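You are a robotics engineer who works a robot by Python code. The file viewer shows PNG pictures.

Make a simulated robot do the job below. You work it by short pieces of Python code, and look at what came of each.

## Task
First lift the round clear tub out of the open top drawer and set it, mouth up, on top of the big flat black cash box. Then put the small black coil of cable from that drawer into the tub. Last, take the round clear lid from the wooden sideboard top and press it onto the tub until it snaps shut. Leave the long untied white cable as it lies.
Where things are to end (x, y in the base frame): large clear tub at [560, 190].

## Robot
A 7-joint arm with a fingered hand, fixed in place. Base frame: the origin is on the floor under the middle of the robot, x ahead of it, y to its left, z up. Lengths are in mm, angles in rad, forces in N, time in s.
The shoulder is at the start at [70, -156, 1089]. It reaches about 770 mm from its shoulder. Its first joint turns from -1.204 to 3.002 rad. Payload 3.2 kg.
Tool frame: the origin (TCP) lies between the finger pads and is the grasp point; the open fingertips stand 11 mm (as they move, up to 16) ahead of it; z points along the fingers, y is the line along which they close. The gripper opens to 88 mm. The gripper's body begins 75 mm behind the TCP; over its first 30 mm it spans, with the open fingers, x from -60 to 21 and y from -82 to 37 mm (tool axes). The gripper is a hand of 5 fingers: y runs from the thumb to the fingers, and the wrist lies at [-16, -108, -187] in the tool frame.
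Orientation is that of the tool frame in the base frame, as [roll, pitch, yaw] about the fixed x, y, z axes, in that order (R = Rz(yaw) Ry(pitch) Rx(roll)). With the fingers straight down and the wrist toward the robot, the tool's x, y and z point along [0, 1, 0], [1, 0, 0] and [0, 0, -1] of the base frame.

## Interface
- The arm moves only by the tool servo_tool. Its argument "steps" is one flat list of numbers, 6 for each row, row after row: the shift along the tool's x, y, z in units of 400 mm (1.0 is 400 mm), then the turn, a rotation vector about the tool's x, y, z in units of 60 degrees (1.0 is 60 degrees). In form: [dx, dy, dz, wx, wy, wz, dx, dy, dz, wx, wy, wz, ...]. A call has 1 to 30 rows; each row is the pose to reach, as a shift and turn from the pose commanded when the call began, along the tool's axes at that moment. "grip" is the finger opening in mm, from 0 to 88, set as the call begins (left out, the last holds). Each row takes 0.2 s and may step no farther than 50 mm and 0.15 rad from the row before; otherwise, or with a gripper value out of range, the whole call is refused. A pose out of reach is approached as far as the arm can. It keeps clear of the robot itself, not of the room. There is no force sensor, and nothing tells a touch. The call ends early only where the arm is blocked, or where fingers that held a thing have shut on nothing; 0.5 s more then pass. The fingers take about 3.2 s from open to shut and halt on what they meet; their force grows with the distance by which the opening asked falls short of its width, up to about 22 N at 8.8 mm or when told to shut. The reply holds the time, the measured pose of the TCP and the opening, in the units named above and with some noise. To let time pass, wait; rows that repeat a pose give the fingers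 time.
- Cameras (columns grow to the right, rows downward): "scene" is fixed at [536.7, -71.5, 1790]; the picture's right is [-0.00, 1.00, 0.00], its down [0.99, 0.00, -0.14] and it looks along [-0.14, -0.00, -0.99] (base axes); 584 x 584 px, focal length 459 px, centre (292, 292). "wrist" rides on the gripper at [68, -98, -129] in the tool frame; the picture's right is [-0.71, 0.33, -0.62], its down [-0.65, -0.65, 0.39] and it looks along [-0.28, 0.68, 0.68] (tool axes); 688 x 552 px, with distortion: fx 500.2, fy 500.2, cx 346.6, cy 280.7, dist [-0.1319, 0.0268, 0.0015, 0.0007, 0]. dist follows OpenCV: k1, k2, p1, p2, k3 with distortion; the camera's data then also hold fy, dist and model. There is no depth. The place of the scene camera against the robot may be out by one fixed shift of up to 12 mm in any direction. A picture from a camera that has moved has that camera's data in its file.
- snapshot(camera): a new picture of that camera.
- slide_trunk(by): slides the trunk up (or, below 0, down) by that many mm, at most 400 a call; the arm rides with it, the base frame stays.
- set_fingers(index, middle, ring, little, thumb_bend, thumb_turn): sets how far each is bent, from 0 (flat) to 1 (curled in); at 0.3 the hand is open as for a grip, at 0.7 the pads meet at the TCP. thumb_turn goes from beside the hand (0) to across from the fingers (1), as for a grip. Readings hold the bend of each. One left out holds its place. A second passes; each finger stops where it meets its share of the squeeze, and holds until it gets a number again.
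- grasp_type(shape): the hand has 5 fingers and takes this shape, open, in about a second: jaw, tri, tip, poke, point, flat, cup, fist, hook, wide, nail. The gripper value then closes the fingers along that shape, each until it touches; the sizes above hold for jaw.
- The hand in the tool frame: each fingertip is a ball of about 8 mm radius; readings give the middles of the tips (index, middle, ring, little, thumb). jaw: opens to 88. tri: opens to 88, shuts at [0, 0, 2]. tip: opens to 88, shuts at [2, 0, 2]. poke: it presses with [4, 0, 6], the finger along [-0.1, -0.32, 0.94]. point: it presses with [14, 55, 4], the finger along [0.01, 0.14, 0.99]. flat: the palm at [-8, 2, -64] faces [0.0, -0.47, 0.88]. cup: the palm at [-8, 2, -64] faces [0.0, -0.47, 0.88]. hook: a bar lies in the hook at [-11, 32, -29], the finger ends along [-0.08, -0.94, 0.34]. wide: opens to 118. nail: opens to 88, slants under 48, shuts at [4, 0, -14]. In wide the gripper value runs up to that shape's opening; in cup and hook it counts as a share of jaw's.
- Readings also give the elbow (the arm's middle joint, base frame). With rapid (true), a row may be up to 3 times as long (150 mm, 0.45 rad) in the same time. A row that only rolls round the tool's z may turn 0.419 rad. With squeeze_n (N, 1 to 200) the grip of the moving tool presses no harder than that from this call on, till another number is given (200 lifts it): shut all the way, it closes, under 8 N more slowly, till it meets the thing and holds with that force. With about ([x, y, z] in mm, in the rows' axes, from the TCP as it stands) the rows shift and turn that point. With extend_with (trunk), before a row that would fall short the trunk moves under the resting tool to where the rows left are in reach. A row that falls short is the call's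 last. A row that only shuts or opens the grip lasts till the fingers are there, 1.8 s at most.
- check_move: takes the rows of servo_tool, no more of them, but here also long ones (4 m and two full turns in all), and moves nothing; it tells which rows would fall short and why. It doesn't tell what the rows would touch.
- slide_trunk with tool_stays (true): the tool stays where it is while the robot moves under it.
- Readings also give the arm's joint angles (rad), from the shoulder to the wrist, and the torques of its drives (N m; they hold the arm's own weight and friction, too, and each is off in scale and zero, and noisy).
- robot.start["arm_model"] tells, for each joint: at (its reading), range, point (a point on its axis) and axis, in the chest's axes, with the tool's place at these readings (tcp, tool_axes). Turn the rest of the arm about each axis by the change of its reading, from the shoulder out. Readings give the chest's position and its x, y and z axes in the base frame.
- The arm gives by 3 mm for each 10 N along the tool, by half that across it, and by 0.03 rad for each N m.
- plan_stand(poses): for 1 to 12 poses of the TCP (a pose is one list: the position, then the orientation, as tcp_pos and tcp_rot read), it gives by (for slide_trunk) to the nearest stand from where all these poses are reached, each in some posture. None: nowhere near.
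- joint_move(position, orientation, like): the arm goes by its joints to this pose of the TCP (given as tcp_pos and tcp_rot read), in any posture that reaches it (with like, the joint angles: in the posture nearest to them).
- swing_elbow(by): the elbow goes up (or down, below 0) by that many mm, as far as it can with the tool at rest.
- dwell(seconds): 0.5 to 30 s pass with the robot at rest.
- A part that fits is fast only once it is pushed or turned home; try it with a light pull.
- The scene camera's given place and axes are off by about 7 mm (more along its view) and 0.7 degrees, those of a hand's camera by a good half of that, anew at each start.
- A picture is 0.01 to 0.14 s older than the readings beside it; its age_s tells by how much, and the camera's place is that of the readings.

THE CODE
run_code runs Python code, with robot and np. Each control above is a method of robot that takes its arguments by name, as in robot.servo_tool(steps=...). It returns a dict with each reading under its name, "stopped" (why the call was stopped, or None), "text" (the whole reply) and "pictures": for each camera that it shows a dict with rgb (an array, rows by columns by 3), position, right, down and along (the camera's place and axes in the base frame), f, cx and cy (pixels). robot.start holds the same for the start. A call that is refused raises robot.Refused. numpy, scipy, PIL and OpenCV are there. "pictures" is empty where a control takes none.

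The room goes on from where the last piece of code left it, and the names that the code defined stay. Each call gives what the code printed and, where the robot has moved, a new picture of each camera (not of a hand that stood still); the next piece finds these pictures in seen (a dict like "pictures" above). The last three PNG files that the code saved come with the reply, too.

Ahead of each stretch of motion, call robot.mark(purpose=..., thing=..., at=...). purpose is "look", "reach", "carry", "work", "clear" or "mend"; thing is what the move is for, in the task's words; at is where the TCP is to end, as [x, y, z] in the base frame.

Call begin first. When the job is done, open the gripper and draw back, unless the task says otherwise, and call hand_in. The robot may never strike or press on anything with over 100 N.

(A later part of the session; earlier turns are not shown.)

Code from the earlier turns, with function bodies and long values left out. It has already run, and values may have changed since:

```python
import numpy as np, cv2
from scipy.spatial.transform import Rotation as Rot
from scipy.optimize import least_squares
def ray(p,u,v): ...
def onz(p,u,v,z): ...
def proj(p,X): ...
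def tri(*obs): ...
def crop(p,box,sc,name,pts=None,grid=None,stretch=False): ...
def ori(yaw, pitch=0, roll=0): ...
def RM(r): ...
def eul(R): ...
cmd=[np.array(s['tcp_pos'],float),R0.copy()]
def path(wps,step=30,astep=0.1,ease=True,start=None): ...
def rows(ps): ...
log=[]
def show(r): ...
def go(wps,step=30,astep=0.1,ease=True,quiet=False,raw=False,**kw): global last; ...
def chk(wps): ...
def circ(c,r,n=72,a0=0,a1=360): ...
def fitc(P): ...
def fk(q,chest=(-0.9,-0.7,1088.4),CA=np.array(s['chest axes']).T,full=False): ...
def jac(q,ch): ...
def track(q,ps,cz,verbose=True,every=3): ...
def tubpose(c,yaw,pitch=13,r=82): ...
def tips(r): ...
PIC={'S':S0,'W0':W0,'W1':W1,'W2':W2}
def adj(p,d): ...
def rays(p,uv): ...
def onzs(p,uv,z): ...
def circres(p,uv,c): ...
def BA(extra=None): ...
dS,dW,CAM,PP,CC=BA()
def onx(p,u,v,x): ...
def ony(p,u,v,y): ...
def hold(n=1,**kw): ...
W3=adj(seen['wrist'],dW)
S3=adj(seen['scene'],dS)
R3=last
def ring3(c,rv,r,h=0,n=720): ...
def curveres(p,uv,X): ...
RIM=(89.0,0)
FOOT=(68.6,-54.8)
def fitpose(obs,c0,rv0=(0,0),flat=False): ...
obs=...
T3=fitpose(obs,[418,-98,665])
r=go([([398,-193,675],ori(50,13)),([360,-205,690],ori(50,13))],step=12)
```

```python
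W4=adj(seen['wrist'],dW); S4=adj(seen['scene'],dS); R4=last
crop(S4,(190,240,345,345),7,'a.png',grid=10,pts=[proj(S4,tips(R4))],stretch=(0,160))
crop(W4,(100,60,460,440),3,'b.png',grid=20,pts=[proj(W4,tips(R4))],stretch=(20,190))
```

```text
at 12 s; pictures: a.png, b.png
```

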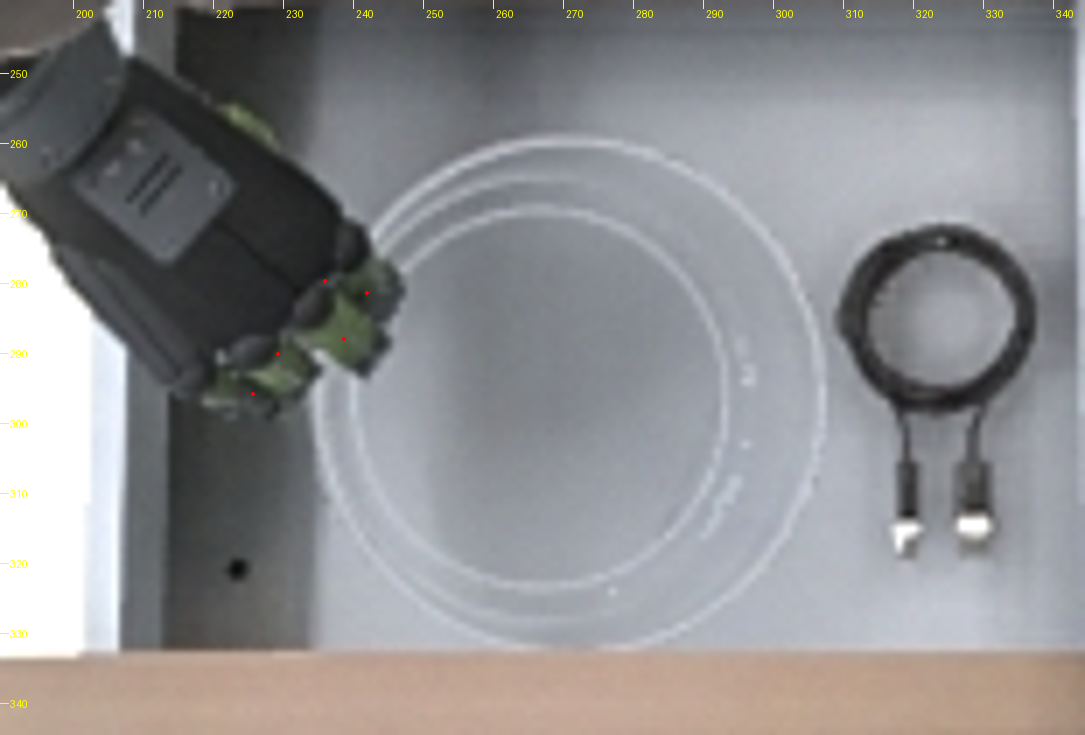

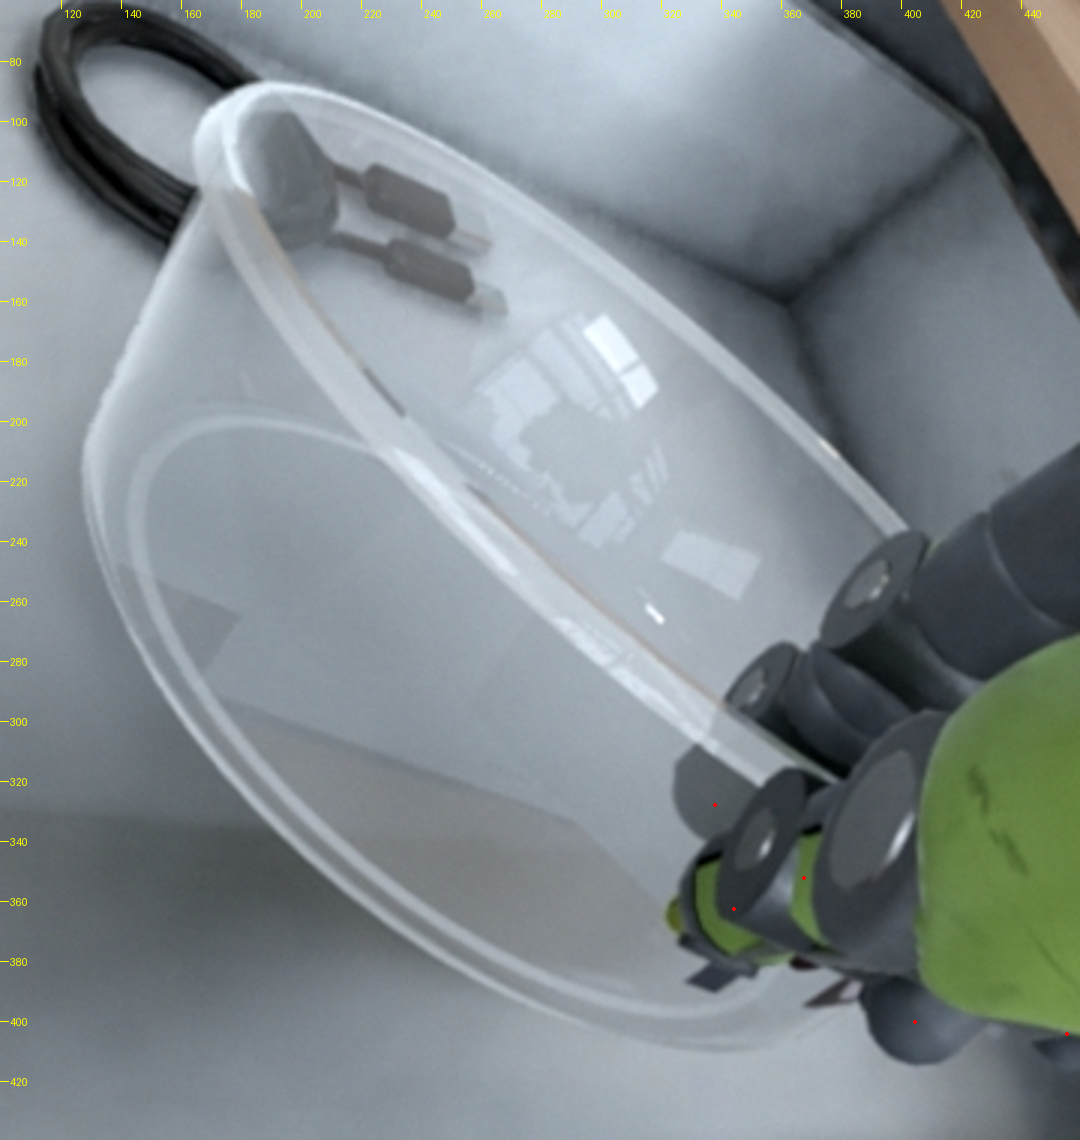

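```python
obs=[(W4,RIM,[(192,91),(240,109),(300,148),(350,187),(395,230),(171,112),(186,148),(225,203),(280,257),(340,304)]),
(W4,FOOT,[(183,199.5),(215,206),(152,211),(145,235),(165,288),(210,342),(270,382),(320,396.5),(318,264)]),
(S4,RIM,[(271,259.2),(252,264.5),(290,264.7),(303,278.5),(307,296),(302,315),(290,327.5),(252,327.5),(240,315),(235,298)]),
(S4,FOOT,[(266.5,269.2),(285,276.5),(293,296),(285,315.5),(266.5,323.4),(248,316),(240,298)])]
T4=fitpose(obs,[385,-118,690],(-.2,.05))
print('lowest foot',ring3(T4[:3],T4[3:],*FOOT)[:,2].min())
print('in tool',RM(R4).T@(T4[:3]-R4['tcp_pos']))
Rt=Rot.from_rotvec([*T4[3:],0]).as_matrix()
for t in tips(R4): l=Rt.T@(t-T4[:3]); print(np.hypot(*l[:2]).round(1),l[2].round(1),np.degrees(np.arctan2(l[1],l[0])).round(1))
```

```text
fit [ 397.6 -116.6  683.4] tilt deg [-13.6   5.8] rms 1.8
lowest foot 612.8771082136234
in tool [26.98790276 87.98783895 26.95908166]
78.0 -12.8 -116.0
79.6 -15.4 -103.0
100.7 -15.9 -97.0
109.6 -5.3 -89.1
92.4 -15.9 -114.2
at 12 s; pictures: none, as the robot has not moved
```

```python
robot.mark(purpose="carry",thing="round clear tub",at=[354,-207,718])
r=go([([354,-207,718],ori(58,24,3))],step=10,astep=0.06); print(r['fingertips'])
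```

```text
{'stopped': None, 'clock': 13.9, 'tcp_pos': [355.0, -206.5, 719.6], 'tcp_rot': [2.724, -0.05, 2.585], 'opening': 9.0, 'bend': [0.66, 0.59, 0.71, 0.66, 0.76, 1.0], 'joint angles': [1.772, 0.211, -0.55, 1.829, -1.389, 1.557, 0.119], 'joint torques': [11.24, -1.34, -2.03, 0.22, 0.0, 1.31, 0.14], 'elbow': [307.3, -222.6, 1111.4], 'chest position': [1.0, -1.4, 1089.1]}
err [1.  0.5 1.6] [-0.002 -0.001  0.002]
[[8.2, 14.3, 2.0], [-4.5, 17.0, 5.3], [-27.8, 7.8, -0.7], [-44.2, 13.6, -11.0], [1.5, 1.4, -1.1]]
at 14 s; pictures: scene, wrist
```

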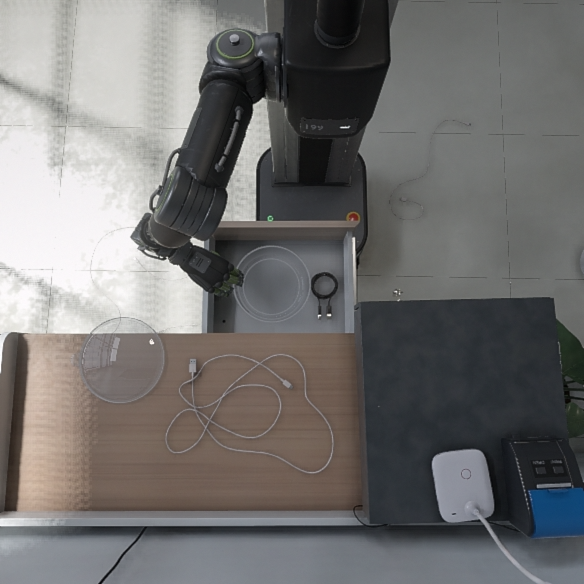

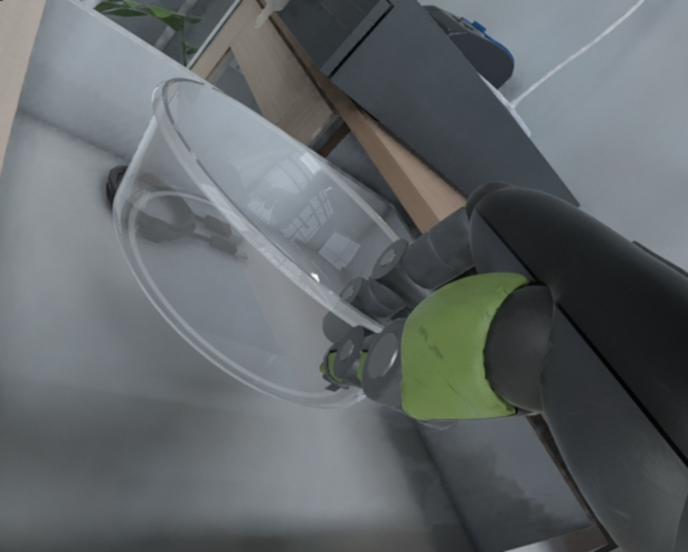

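```python
W5=adj(seen['wrist'],dW); S5=adj(seen['scene'],dS); R5=last
r=robot.snapshot(camera='wrist'); print(r.get('clock'),r.get('fingertips')); W5b=adj(r['pictures']['wrist'],dW)
crop(S5,(190,225,345,345),7,'a.png',grid=10,pts=[proj(S5,tips(R5))],stretch=(0,160))
crop(W5,(100,60,460,440),3,'b.png',grid=20,pts=[proj(W5,tips(R5))],stretch=(20,190))
crop(W5b,(100,60,460,440),3,'c.png',grid=20,pts=[proj(W5,tips(R5))],stretch=(20,190))
```

```text
None None
at 14 s; pictures: a.png, b.png, c.png
```

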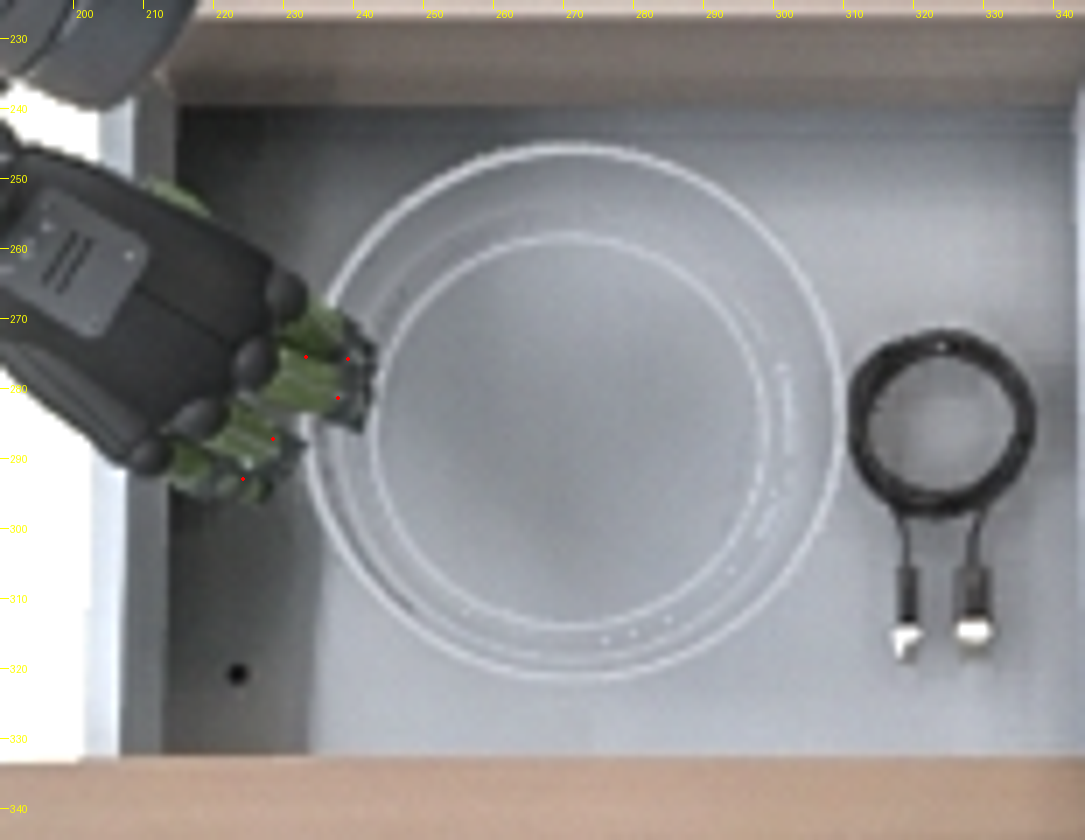

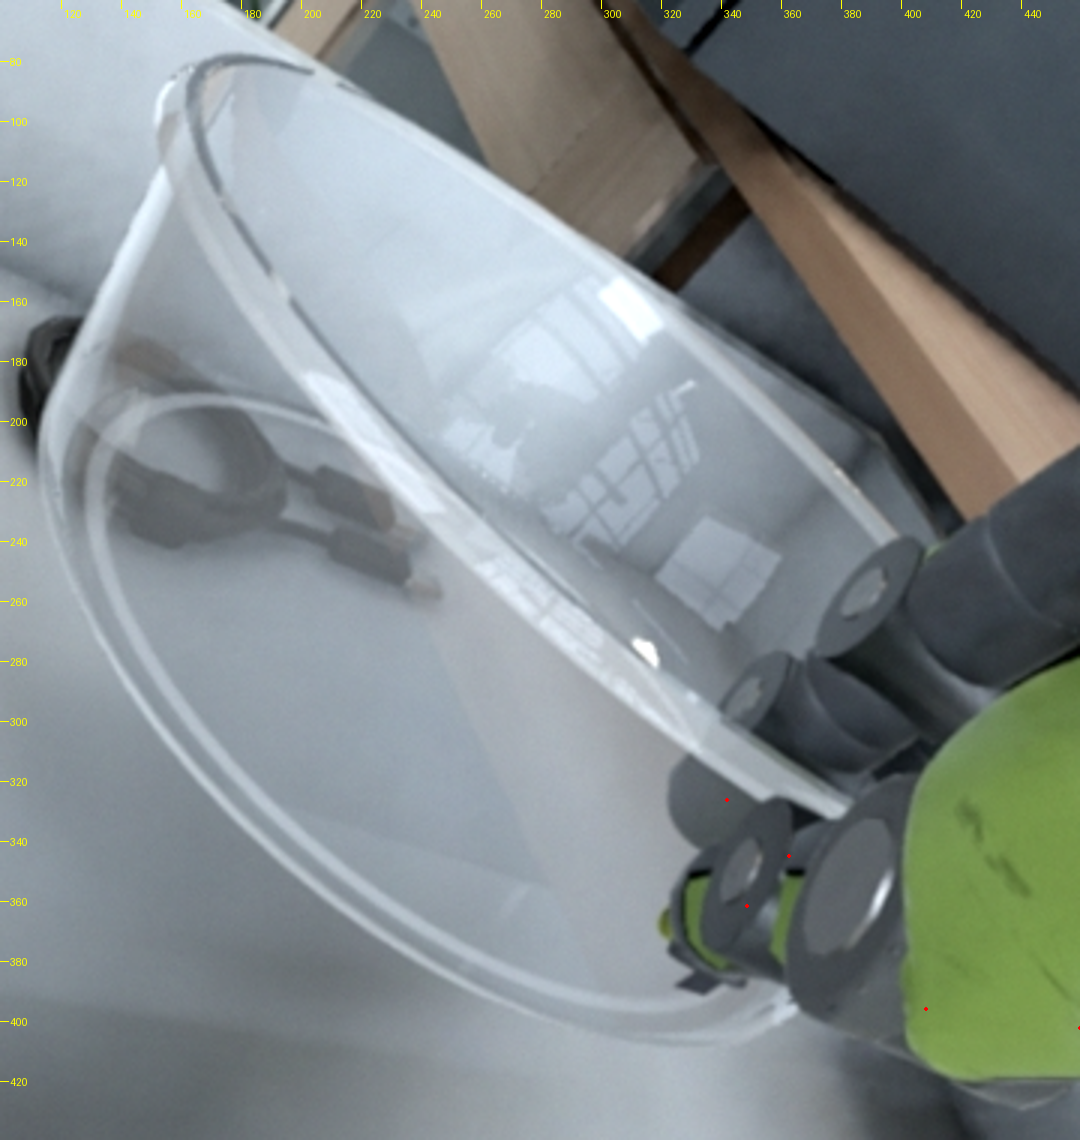

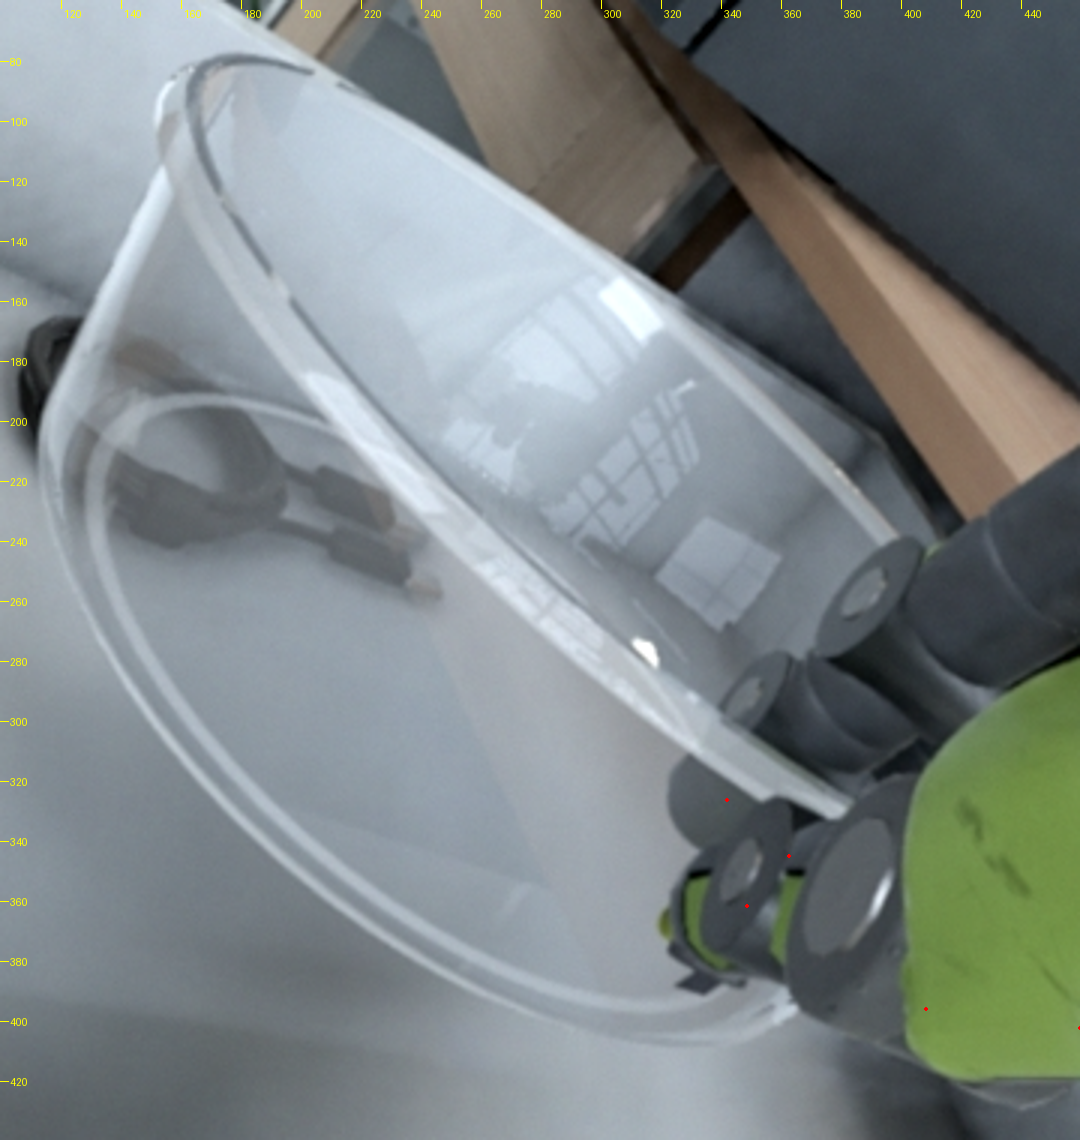

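```python
obs=[(W5,RIM,[(182,82),(240,107),(300,147),(350,189),(392,233),(158,102),(175,137),(222,202),(280,258),(345,311)]),
(W5,FOOT,[(170,193),(205,199.5),(138,204),(131.5,228),(153,283),(205,343),(270,383),(315,394.5),(312,262)]),
(S5,RIM,[(271,245.7),(251,251.5),(291,251.3),(304.5,265),(309.2,283),(304,302),(290,316.3),(271,321.3),(252,316.3),(239,303),(234,290)]),
(S5,FOOT,[(270.5,258.2),(290,266),(299,286),(290.5,306),(271,314.2),(251,306),(243,287),(251,266)])]
T5=fitpose(obs,[375,-118,730],(0,0))
def inhand(T,r):
    return RM(r).T@(T[:3]-r['tcp_pos']), RM(r).T@Rot.from_rotvec([*T[3:],0]).as_matrix()[:,2]
tc,tn=inhand(T5,R5); print(tc,tn)
def level(R,n,tgt=(0,0,1)):
    a=R@n; v=np.cross(a,tgt); return Rot.from_rotvec(v/np.linalg.norm(v)*np.arcsin(np.linalg.norm(v))).as_matrix()@R
def tp(c,yaw):
    R=level(ori(yaw,24,3),tn); return (np.array(c,float)-R@tc,R)
W=[tp([378,-115,850],60),tp([405,-70,925],59),tp([470,30,945],57),tp([552,176,942],54),tp([560,190,930],54)]
for w in W: print(w[0].round(1),eul(w[1]).round(3))
chk(W+[tp([560,190,902],54)])
q=track(last['joint angles'],path(W,25),1089)
print(len(path(W,22)))
```

```text
fit [ 373.6 -114.8  730.4] tilt deg [-3.3  1.4] rms 1.91
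[33.1154914  83.87913202 27.17063817] [ 0.05980226  0.46019418 -0.8858019 ]
[ 362.7 -206.5  833.5] [ 2.662 -0.06   2.621]
[ 388.1 -161.2  908.5] [ 2.662 -0.06   2.604]
[449.9 -60.5 928.5] [ 2.662 -0.06   2.569]
[527.2  86.6 925.5] [ 2.662 -0.06   2.517]
[535.2 100.6 913.5] [ 2.662 -0.06   2.517]
every row is in reach
fingertips at the last pose, as now bent (base frame): [[536.0, 117.0, 891.0], [549.0, 113.0, 889.0], [561.0, 91.0, 889.0], [575.0, 82.0, 900.0], [534.0, 103.0, 888.0]]
[ 355. -207.  730.] e 0.0 [ 1.81  0.24 -0.55  1.83 -1.44  1.54  0.13] el [ 305. -228. 1123.] wr [ 282. -368.  855.]
[ 360. -207.  802.] e 0.0 [ 2.09  0.24 -0.63  1.97 -1.6   1.54  0.21] el [ 286. -230. 1188.] wr [ 289. -373.  920.]
[ 374. -186.  867.] e 0.0 [ 2.35  0.16 -0.65  2.1  -1.67  1.5   0.34] el [ 257. -210. 1245.] wr [ 302. -355.  982.]
[ 399. -143.  912.] e 0.0 [ 2.55  0.03 -0.55  2.19 -1.62  1.4   0.5 ] el [ 227. -178. 1282.] wr [ 325. -311. 1027.]
[436. -83. 924.] e 0.0 [ 2.62 -0.02 -0.33  2.18 -1.49  1.22  0.6 ] el [ 215. -159. 1292.] wr [ 359. -248. 1039.]
[471. -20. 928.] e 0.0 [ 2.62 -0.01 -0.1   2.1  -1.37  1.01  0.65] el [ 217. -155. 1291.] wr [ 390. -184. 1043.]
[505.  44. 926.] e 0.0 [ 2.54  0.01  0.12  1.96 -1.27  0.78  0.65] el [ 233. -154. 1278.] wr [ 420. -118. 1041.]
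[533.  96. 917.] e 0.0 [ 2.4   0.02  0.29  1.79 -1.22  0.59  0.62] el [ 257. -152. 1254.] wr [ 445.  -64. 1032.]
[535. 101. 913.] e 0.0 [ 2.37  0.04  0.32  1.77 -1.22  0.56  0.59] el [ 262. -156. 1249.] wr [ 448.  -60. 1028.]
26
at 14 s; pictures: scene, wrist
```

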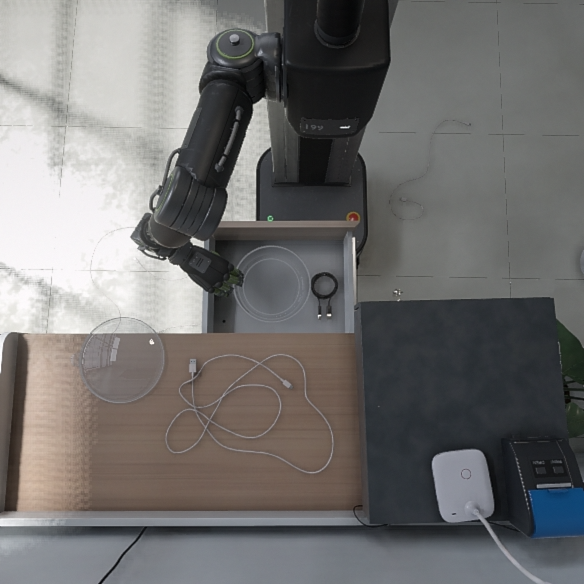

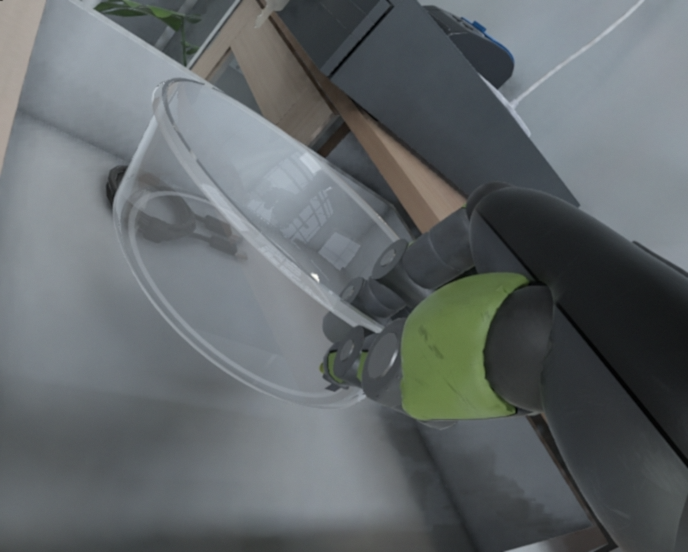

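```python
robot.mark(purpose="carry",thing="round clear tub",at=[535,101,886])
r=go(W,step=20); print(r['fingertips'])
```

```text
{'stopped': None, 'clock': 19.9, 'tcp_pos': [534.6, 103.5, 914.0], 'tcp_rot': [2.662, -0.063, 2.518], 'opening': 4.6, 'bend': [0.63, 0.59, 0.7, 0.66, 0.77, 1.0], 'joint angles': [2.431, -0.175, 0.188, 1.773, -1.122, 0.728, 0.712], 'joint torques': [12.31, 1.55, 0.87, -4.42, 0.54, 0.99, 0.09], 'elbow': [248.2, -107.0, 1256.4], 'chest position': [1.0, -0.7, 1088.6]}
err [-0.6  2.9  0.5] [0.002 0.002 0.001]
[[9.1, 15.6, 2.2], [-4.5, 17.0, 5.3], [-27.1, 8.7, -0.3], [-44.2, 13.6, -11.0], [1.0, 0.4, -0.3]]
at 20 s; pictures: scene, wrist
```

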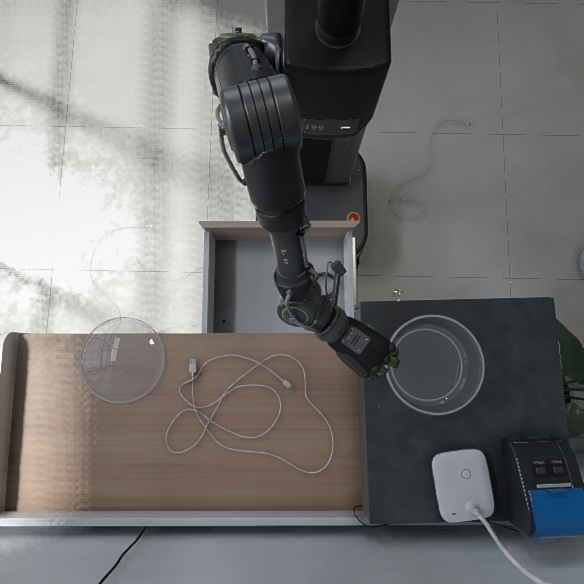

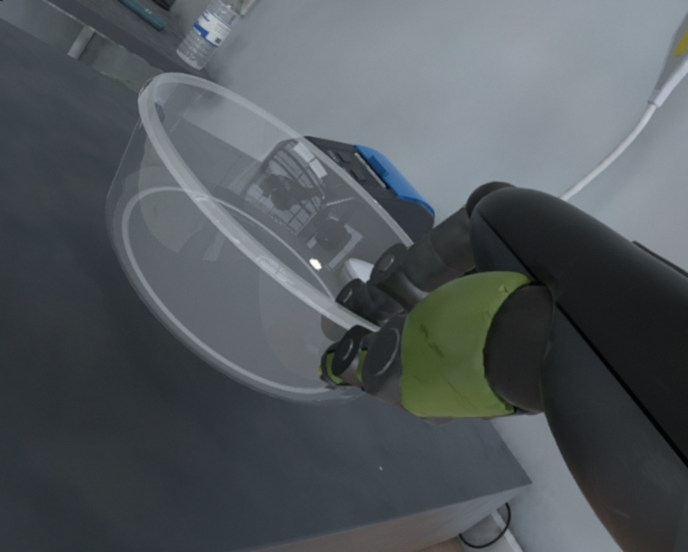

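```python
PIC['W6']=seen['wrist']; W6=adj(seen['wrist'],dW); S6=adj(seen['scene'],dS); R6=last
print('spot',tri((S6,378.3,405.7),(W6,380.5,468)),'corner',proj(W6,PP['boxback']))
c=RM(R6)@tc+R6['tcp_pos']; print(c)
crop(S6,(365,300,495,425),8,'a.png',grid=10,pts=[proj(S6,circ(c,89,36)),proj(S6,circ(c-[0,0,54.8],68.6,36))],stretch=(0,180))
crop(W6,(90,50,450,430),3,'b.png',grid=20,pts=[proj(W6,circ(c,89,36)),proj(W6,circ(c-[0,0,54.8],68.6,36))],stretch=(20,190))
crop(W6,(360,440,550,552),6,'c.png',grid=10,stretch=(20,190))
```

```text
spot (array([640.5, 104.9, 846. ]), [1.0, 1.0]) corner [[531.35947827 480.0807423 ]]
[559.29349351 192.85024313 930.65393549]
at 20 s; pictures: a.png, b.png, c.png
```

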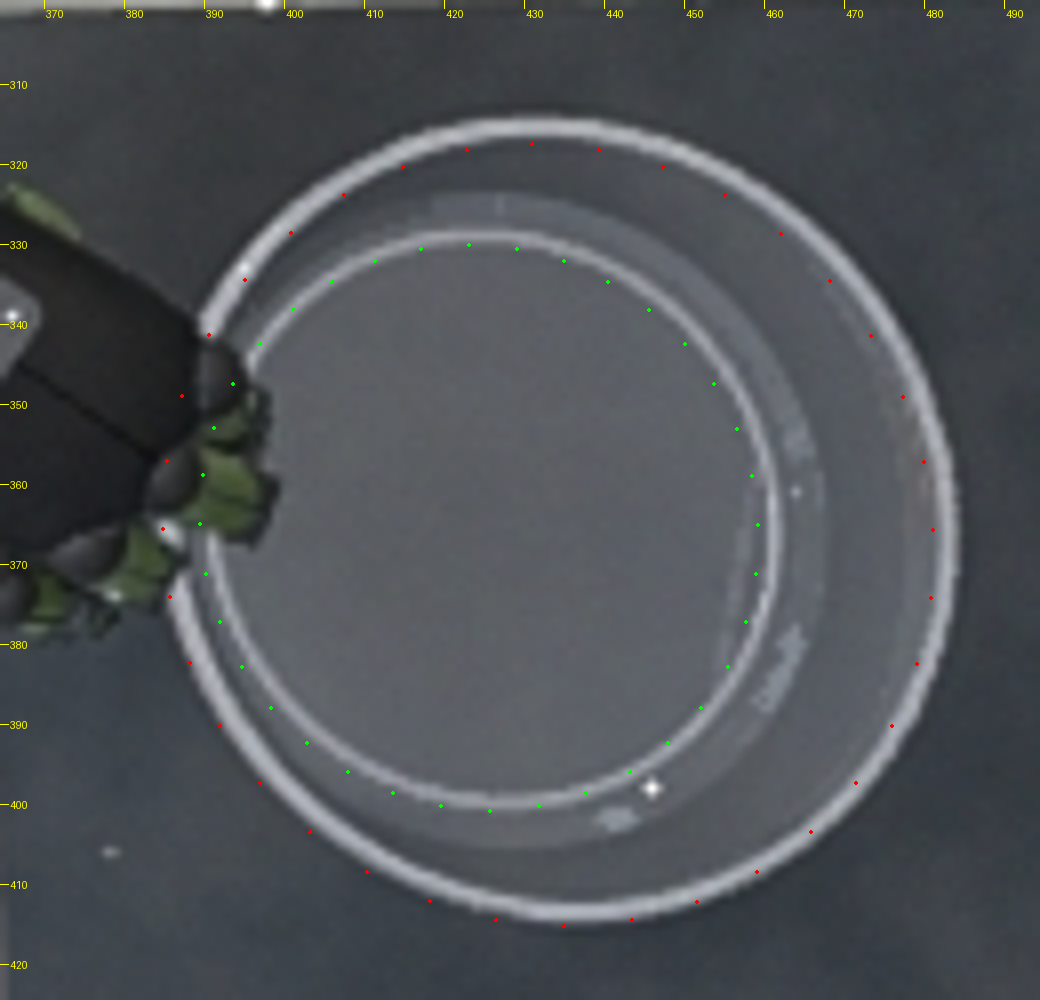

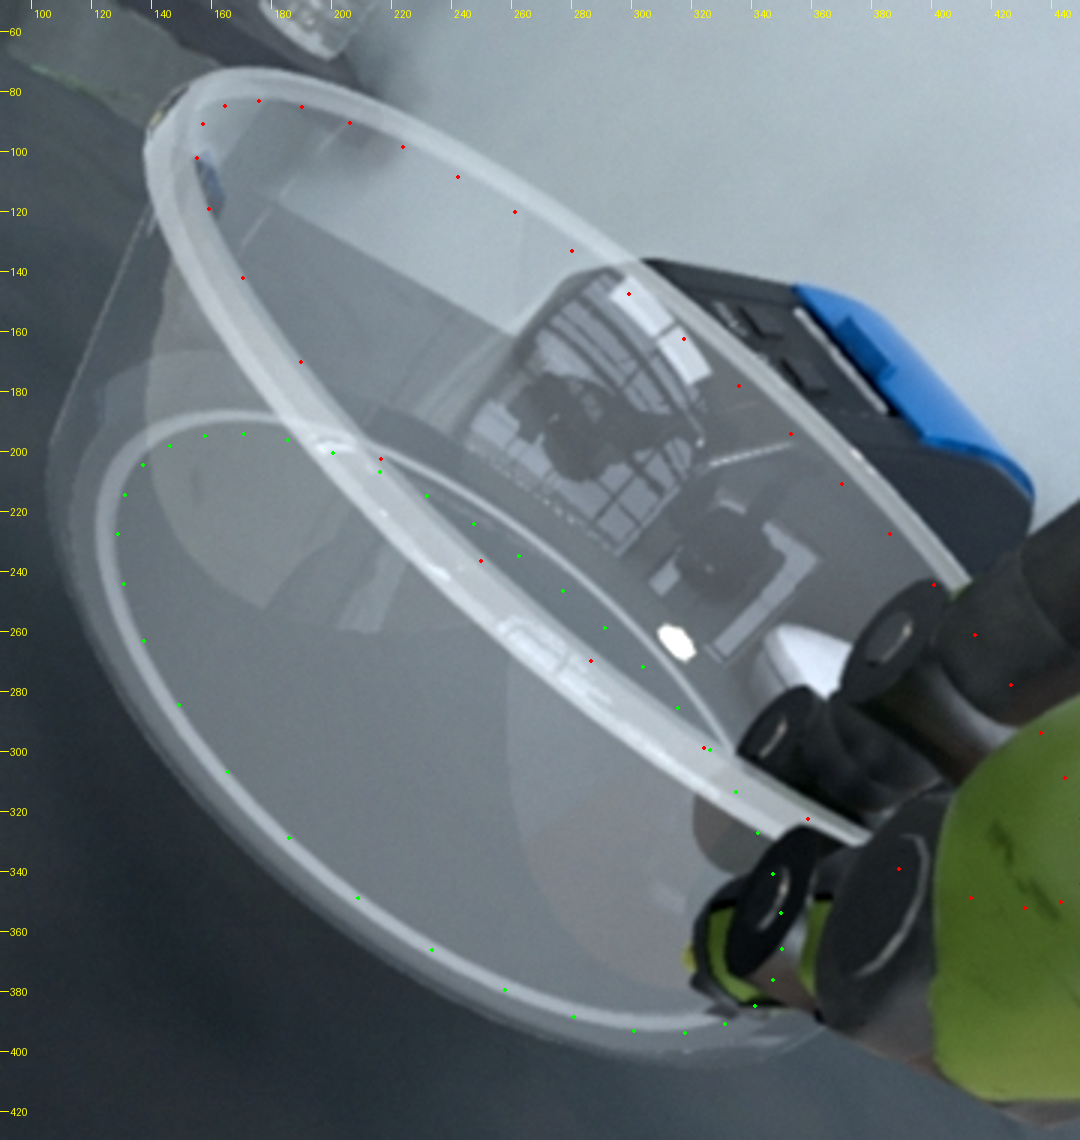

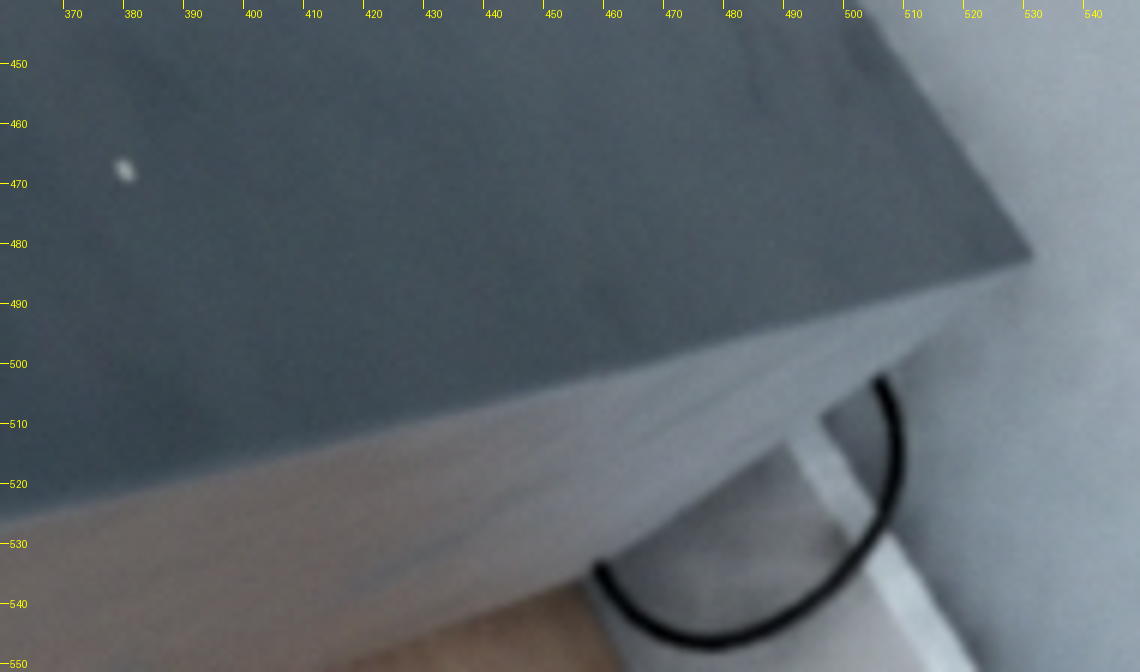

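```python
tgt=cmd[0]+[3,-3.5,-30.5]
robot.mark(purpose="carry",thing="round clear tub",at=[float(x) for x in tgt.round()])
r=go([(tgt,cmd[1])],step=9); print(r['fingertips'])
robot.mark(purpose="clear",thing="round clear tub",at=[float(x) for x in (tgt+[-5,-15,60]).round()])
r=robot.set_fingers(index=0.47,middle=0.45,ring=0.76,little=0.7,thumb_bend=0.5); last=r; show(r); print(r['fingertips'])
```

```text
{'stopped': None, 'clock': 21.4, 'tcp_pos': [538.4, 98.8, 885.2], 'tcp_rot': [2.66, -0.066, 2.52], 'opening': 3.4, 'bend': [0.63, 0.59, 0.7, 0.66, 0.77, 1.0], 'joint angles': [2.33, -0.176, 0.166, 1.731, -1.082, 0.757, 0.639], 'joint torques': [12.15, 1.29, 1.02, -3.66, 0.2, 0.88, 0.09], 'elbow': [264.9, -105.4, 1237.8], 'chest position': [0.8, -0.8, 1088.6]}
err [0.2 1.7 2.2] [0.006 0.004 0.003]
[[10.0, 13.6, 2.0], [-4.1, 17.2, 5.3], [-27.3, 7.7, -0.5], [-44.2, 13.6, -11.0], [1.0, 0.4, -0.3]]
{'stopped': None, 'clock': 22.7, 'tcp_pos': [538.4, 99.0, 884.7], 'tcp_rot': [2.661, -0.065, 2.518], 'opening': 47.4, 'bend': [0.48, 0.45, 0.75, 0.7, 0.55, 1.0], 'joint angles': [2.33, -0.178, 0.168, 1.733, -1.08, 0.757, 0.637], 'joint torques': [13.0, 2.01, 0.5, -3.76, 0.41, 0.98, 0.12], 'elbow': [264.9, -105.4, 1237.8], 'chest position': [1.0, -0.6, 1088.6]}
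[[8.7, 30.9, 3.0], [-9.7, 33.8, 3.6], [-27.5, -2.7, -5.0], [-43.9, 10.0, -12.7], [-4.2, -30.0, 2.2]]
at 23 s; pictures: scene, wrist
```

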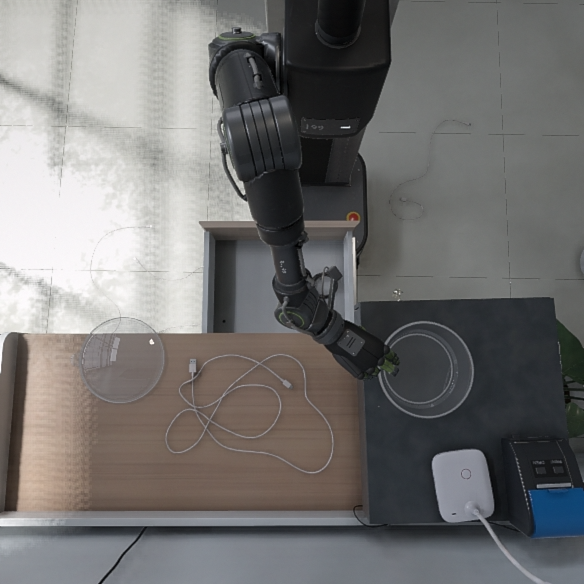

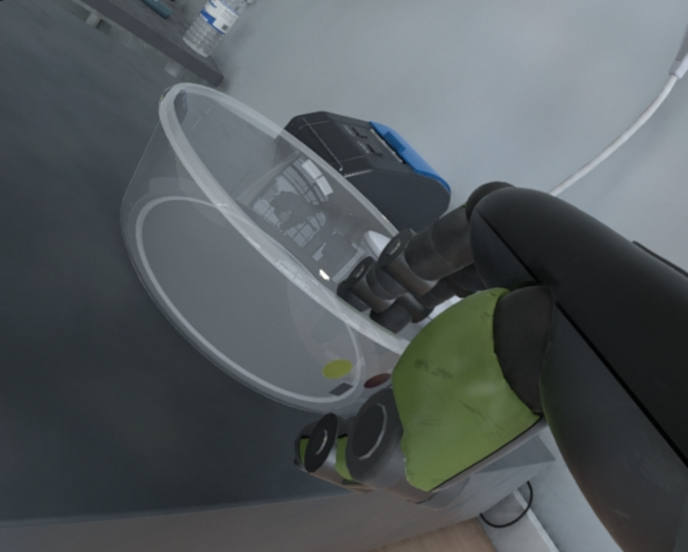

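```python
PIC['W7']=seen['wrist']; W7=adj(seen['wrist'],dW); R7=last
p=cmd[0].copy(); Rc=cmd[1]
Wa=[(p+[-3,-9,35],Rc,18),(p+[-22,-35,62],ori(58,24,2))]
Wb=[([420,-5,905],ori(76,10)),([368,-20,810],ori(88,1)),([360,-18,730],ori(90,0))]
chk(Wa+Wb+[([360,-15,620],ori(90,0))])
robot.mark(purpose="clear",thing="round clear tub",at=[float(x) for x in Wa[-1][0].round()])
r=go(Wa,step=25)
```

```text
every row is in reach
fingertips at the last pose, as now bent (base frame): [[351.0, 17.0, 618.0], [369.0, 21.0, 618.0], [388.0, -16.0, 626.0], [404.0, -4.0, 633.0], [364.0, -44.0, 619.0]]
{'stopped': None, 'clock': 24.4, 'tcp_pos': [515.0, 64.1, 947.2], 'tcp_rot': [2.725, -0.031, 2.585], 'opening': 47.7, 'bend': [0.48, 0.45, 0.75, 0.7, 0.55, 1.0], 'joint angles': [2.594, -0.129, 0.117, 1.871, -1.377, 0.777, 0.869], 'joint torques': [11.81, 1.17, 0.39, -4.75, 0.51, 0.74, 0.15], 'elbow': [221.4, -117.9, 1283.9], 'chest position': [0.7, -0.7, 1088.6]}
err [-1.2  2.   2.2] [-0.004 -0.002  0.002]
at 24 s; pictures: scene, wrist
```

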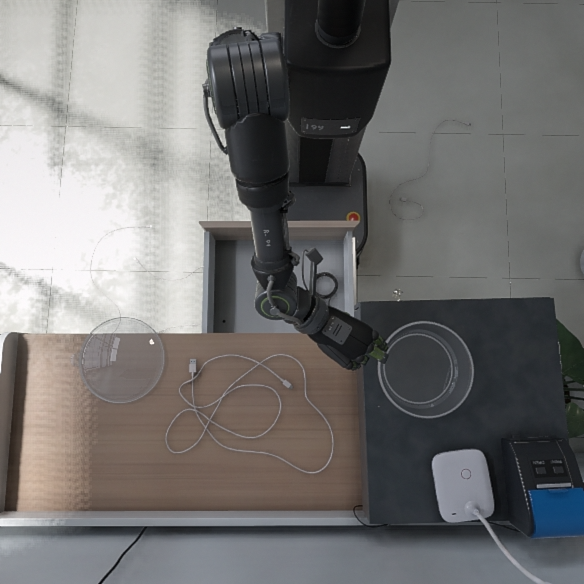

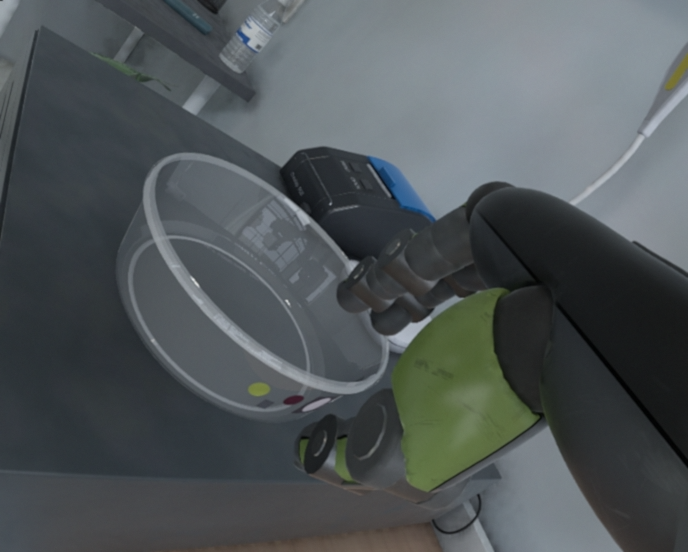

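```python
PIC['W8']=seen['wrist']; W8=adj(seen['wrist'],dW); S8=adj(seen['scene'],dS); R8=last
robot.mark(purpose="reach",thing="small black coil of cable",at=[360,-15,620])
r=robot.grasp_type(shape='tri'); print(r['fingertips'],r['bend'],r['opening'])
r=go(Wb,step=32,grip=40); print(r['fingertips'])
```

```text
[[8.9, 48.0, -1.0], [-10.4, 50.7, 3.0], [-27.5, -7.6, -45.7], [-42.1, -8.6, -51.0], [0.6, -52.0, 2.5]] [0.32, 0.31, 0.94, 0.95, 0.33, 0.98] 85.7
{'stopped': None, 'clock': 28.1, 'tcp_pos': [361.3, -16.0, 730.2], 'tcp_rot': [3.138, -0.006, 3.141], 'opening': 41.0, 'bend': [0.52, 0.53, 0.95, 0.96, 0.51, 1.0], 'joint angles': [2.185, -0.129, 0.038, 1.976, -1.703, 0.691, 0.339], 'joint torques': [11.13, 0.49, 0.59, -1.73, 0.22, 0.71, 0.1], 'elbow': [286.8, -123.5, 1205.0], 'chest position': [0.9, -0.0, 1088.1]}
err [1.3 2.  0.2] [ 0.004  0.006 -0.001]
[[8.7, 26.6, 3.2], [-9.9, 26.9, 2.9], [-27.9, -3.8, -46.7], [-41.3, -5.8, -53.3], [0.2, -29.2, 1.9]]
at 28 s; pictures: scene, wrist
```

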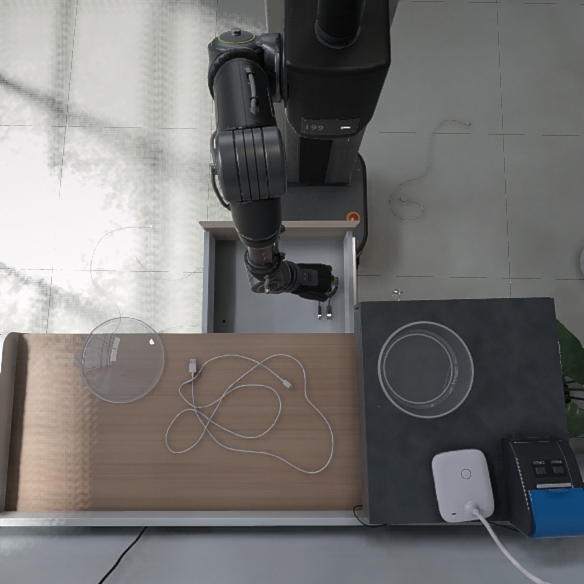

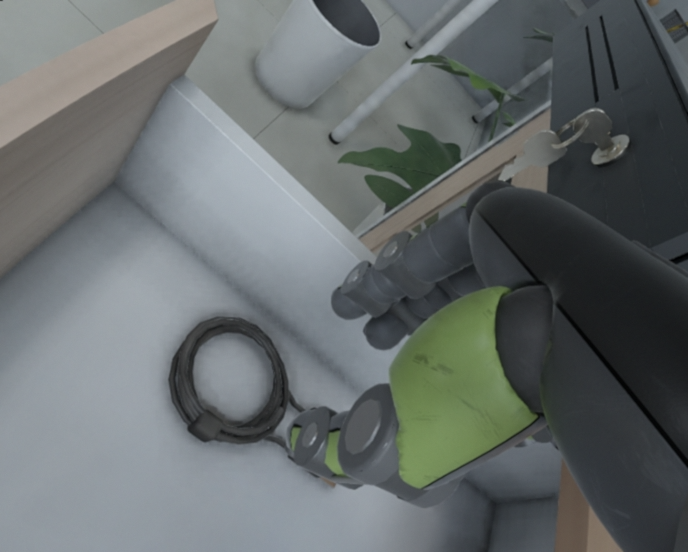

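```python
PIC['W9']=seen['wrist']; W9=adj(seen['wrist'],dW); S9=adj(seen['scene'],dS); R9=last
crop(W9,(150,300,330,470),6,'a.png',grid=10,pts=[proj(W9,circ([360,16,616],35.5,36)),proj(W9,circ([360,16,616],25,36)),proj(W9,PP['tie'])])
crop(S9,(365,305,490,425),8,'b.png',grid=10,pts=[proj(S9,circ([560,190,902],89,36)),proj(S9,circ([560,190,847.3],68.6,36))],stretch=(0,180))
crop(W8,(100,130,420,440),3.4,'c.png',grid=20,pts=[proj(W8,circ([560,190,902],89,36)),proj(W8,circ([560,190,847.3],68.6,36))],stretch=(20,190))
```

```text
at 28 s; pictures: a.png, b.png, c.png
```

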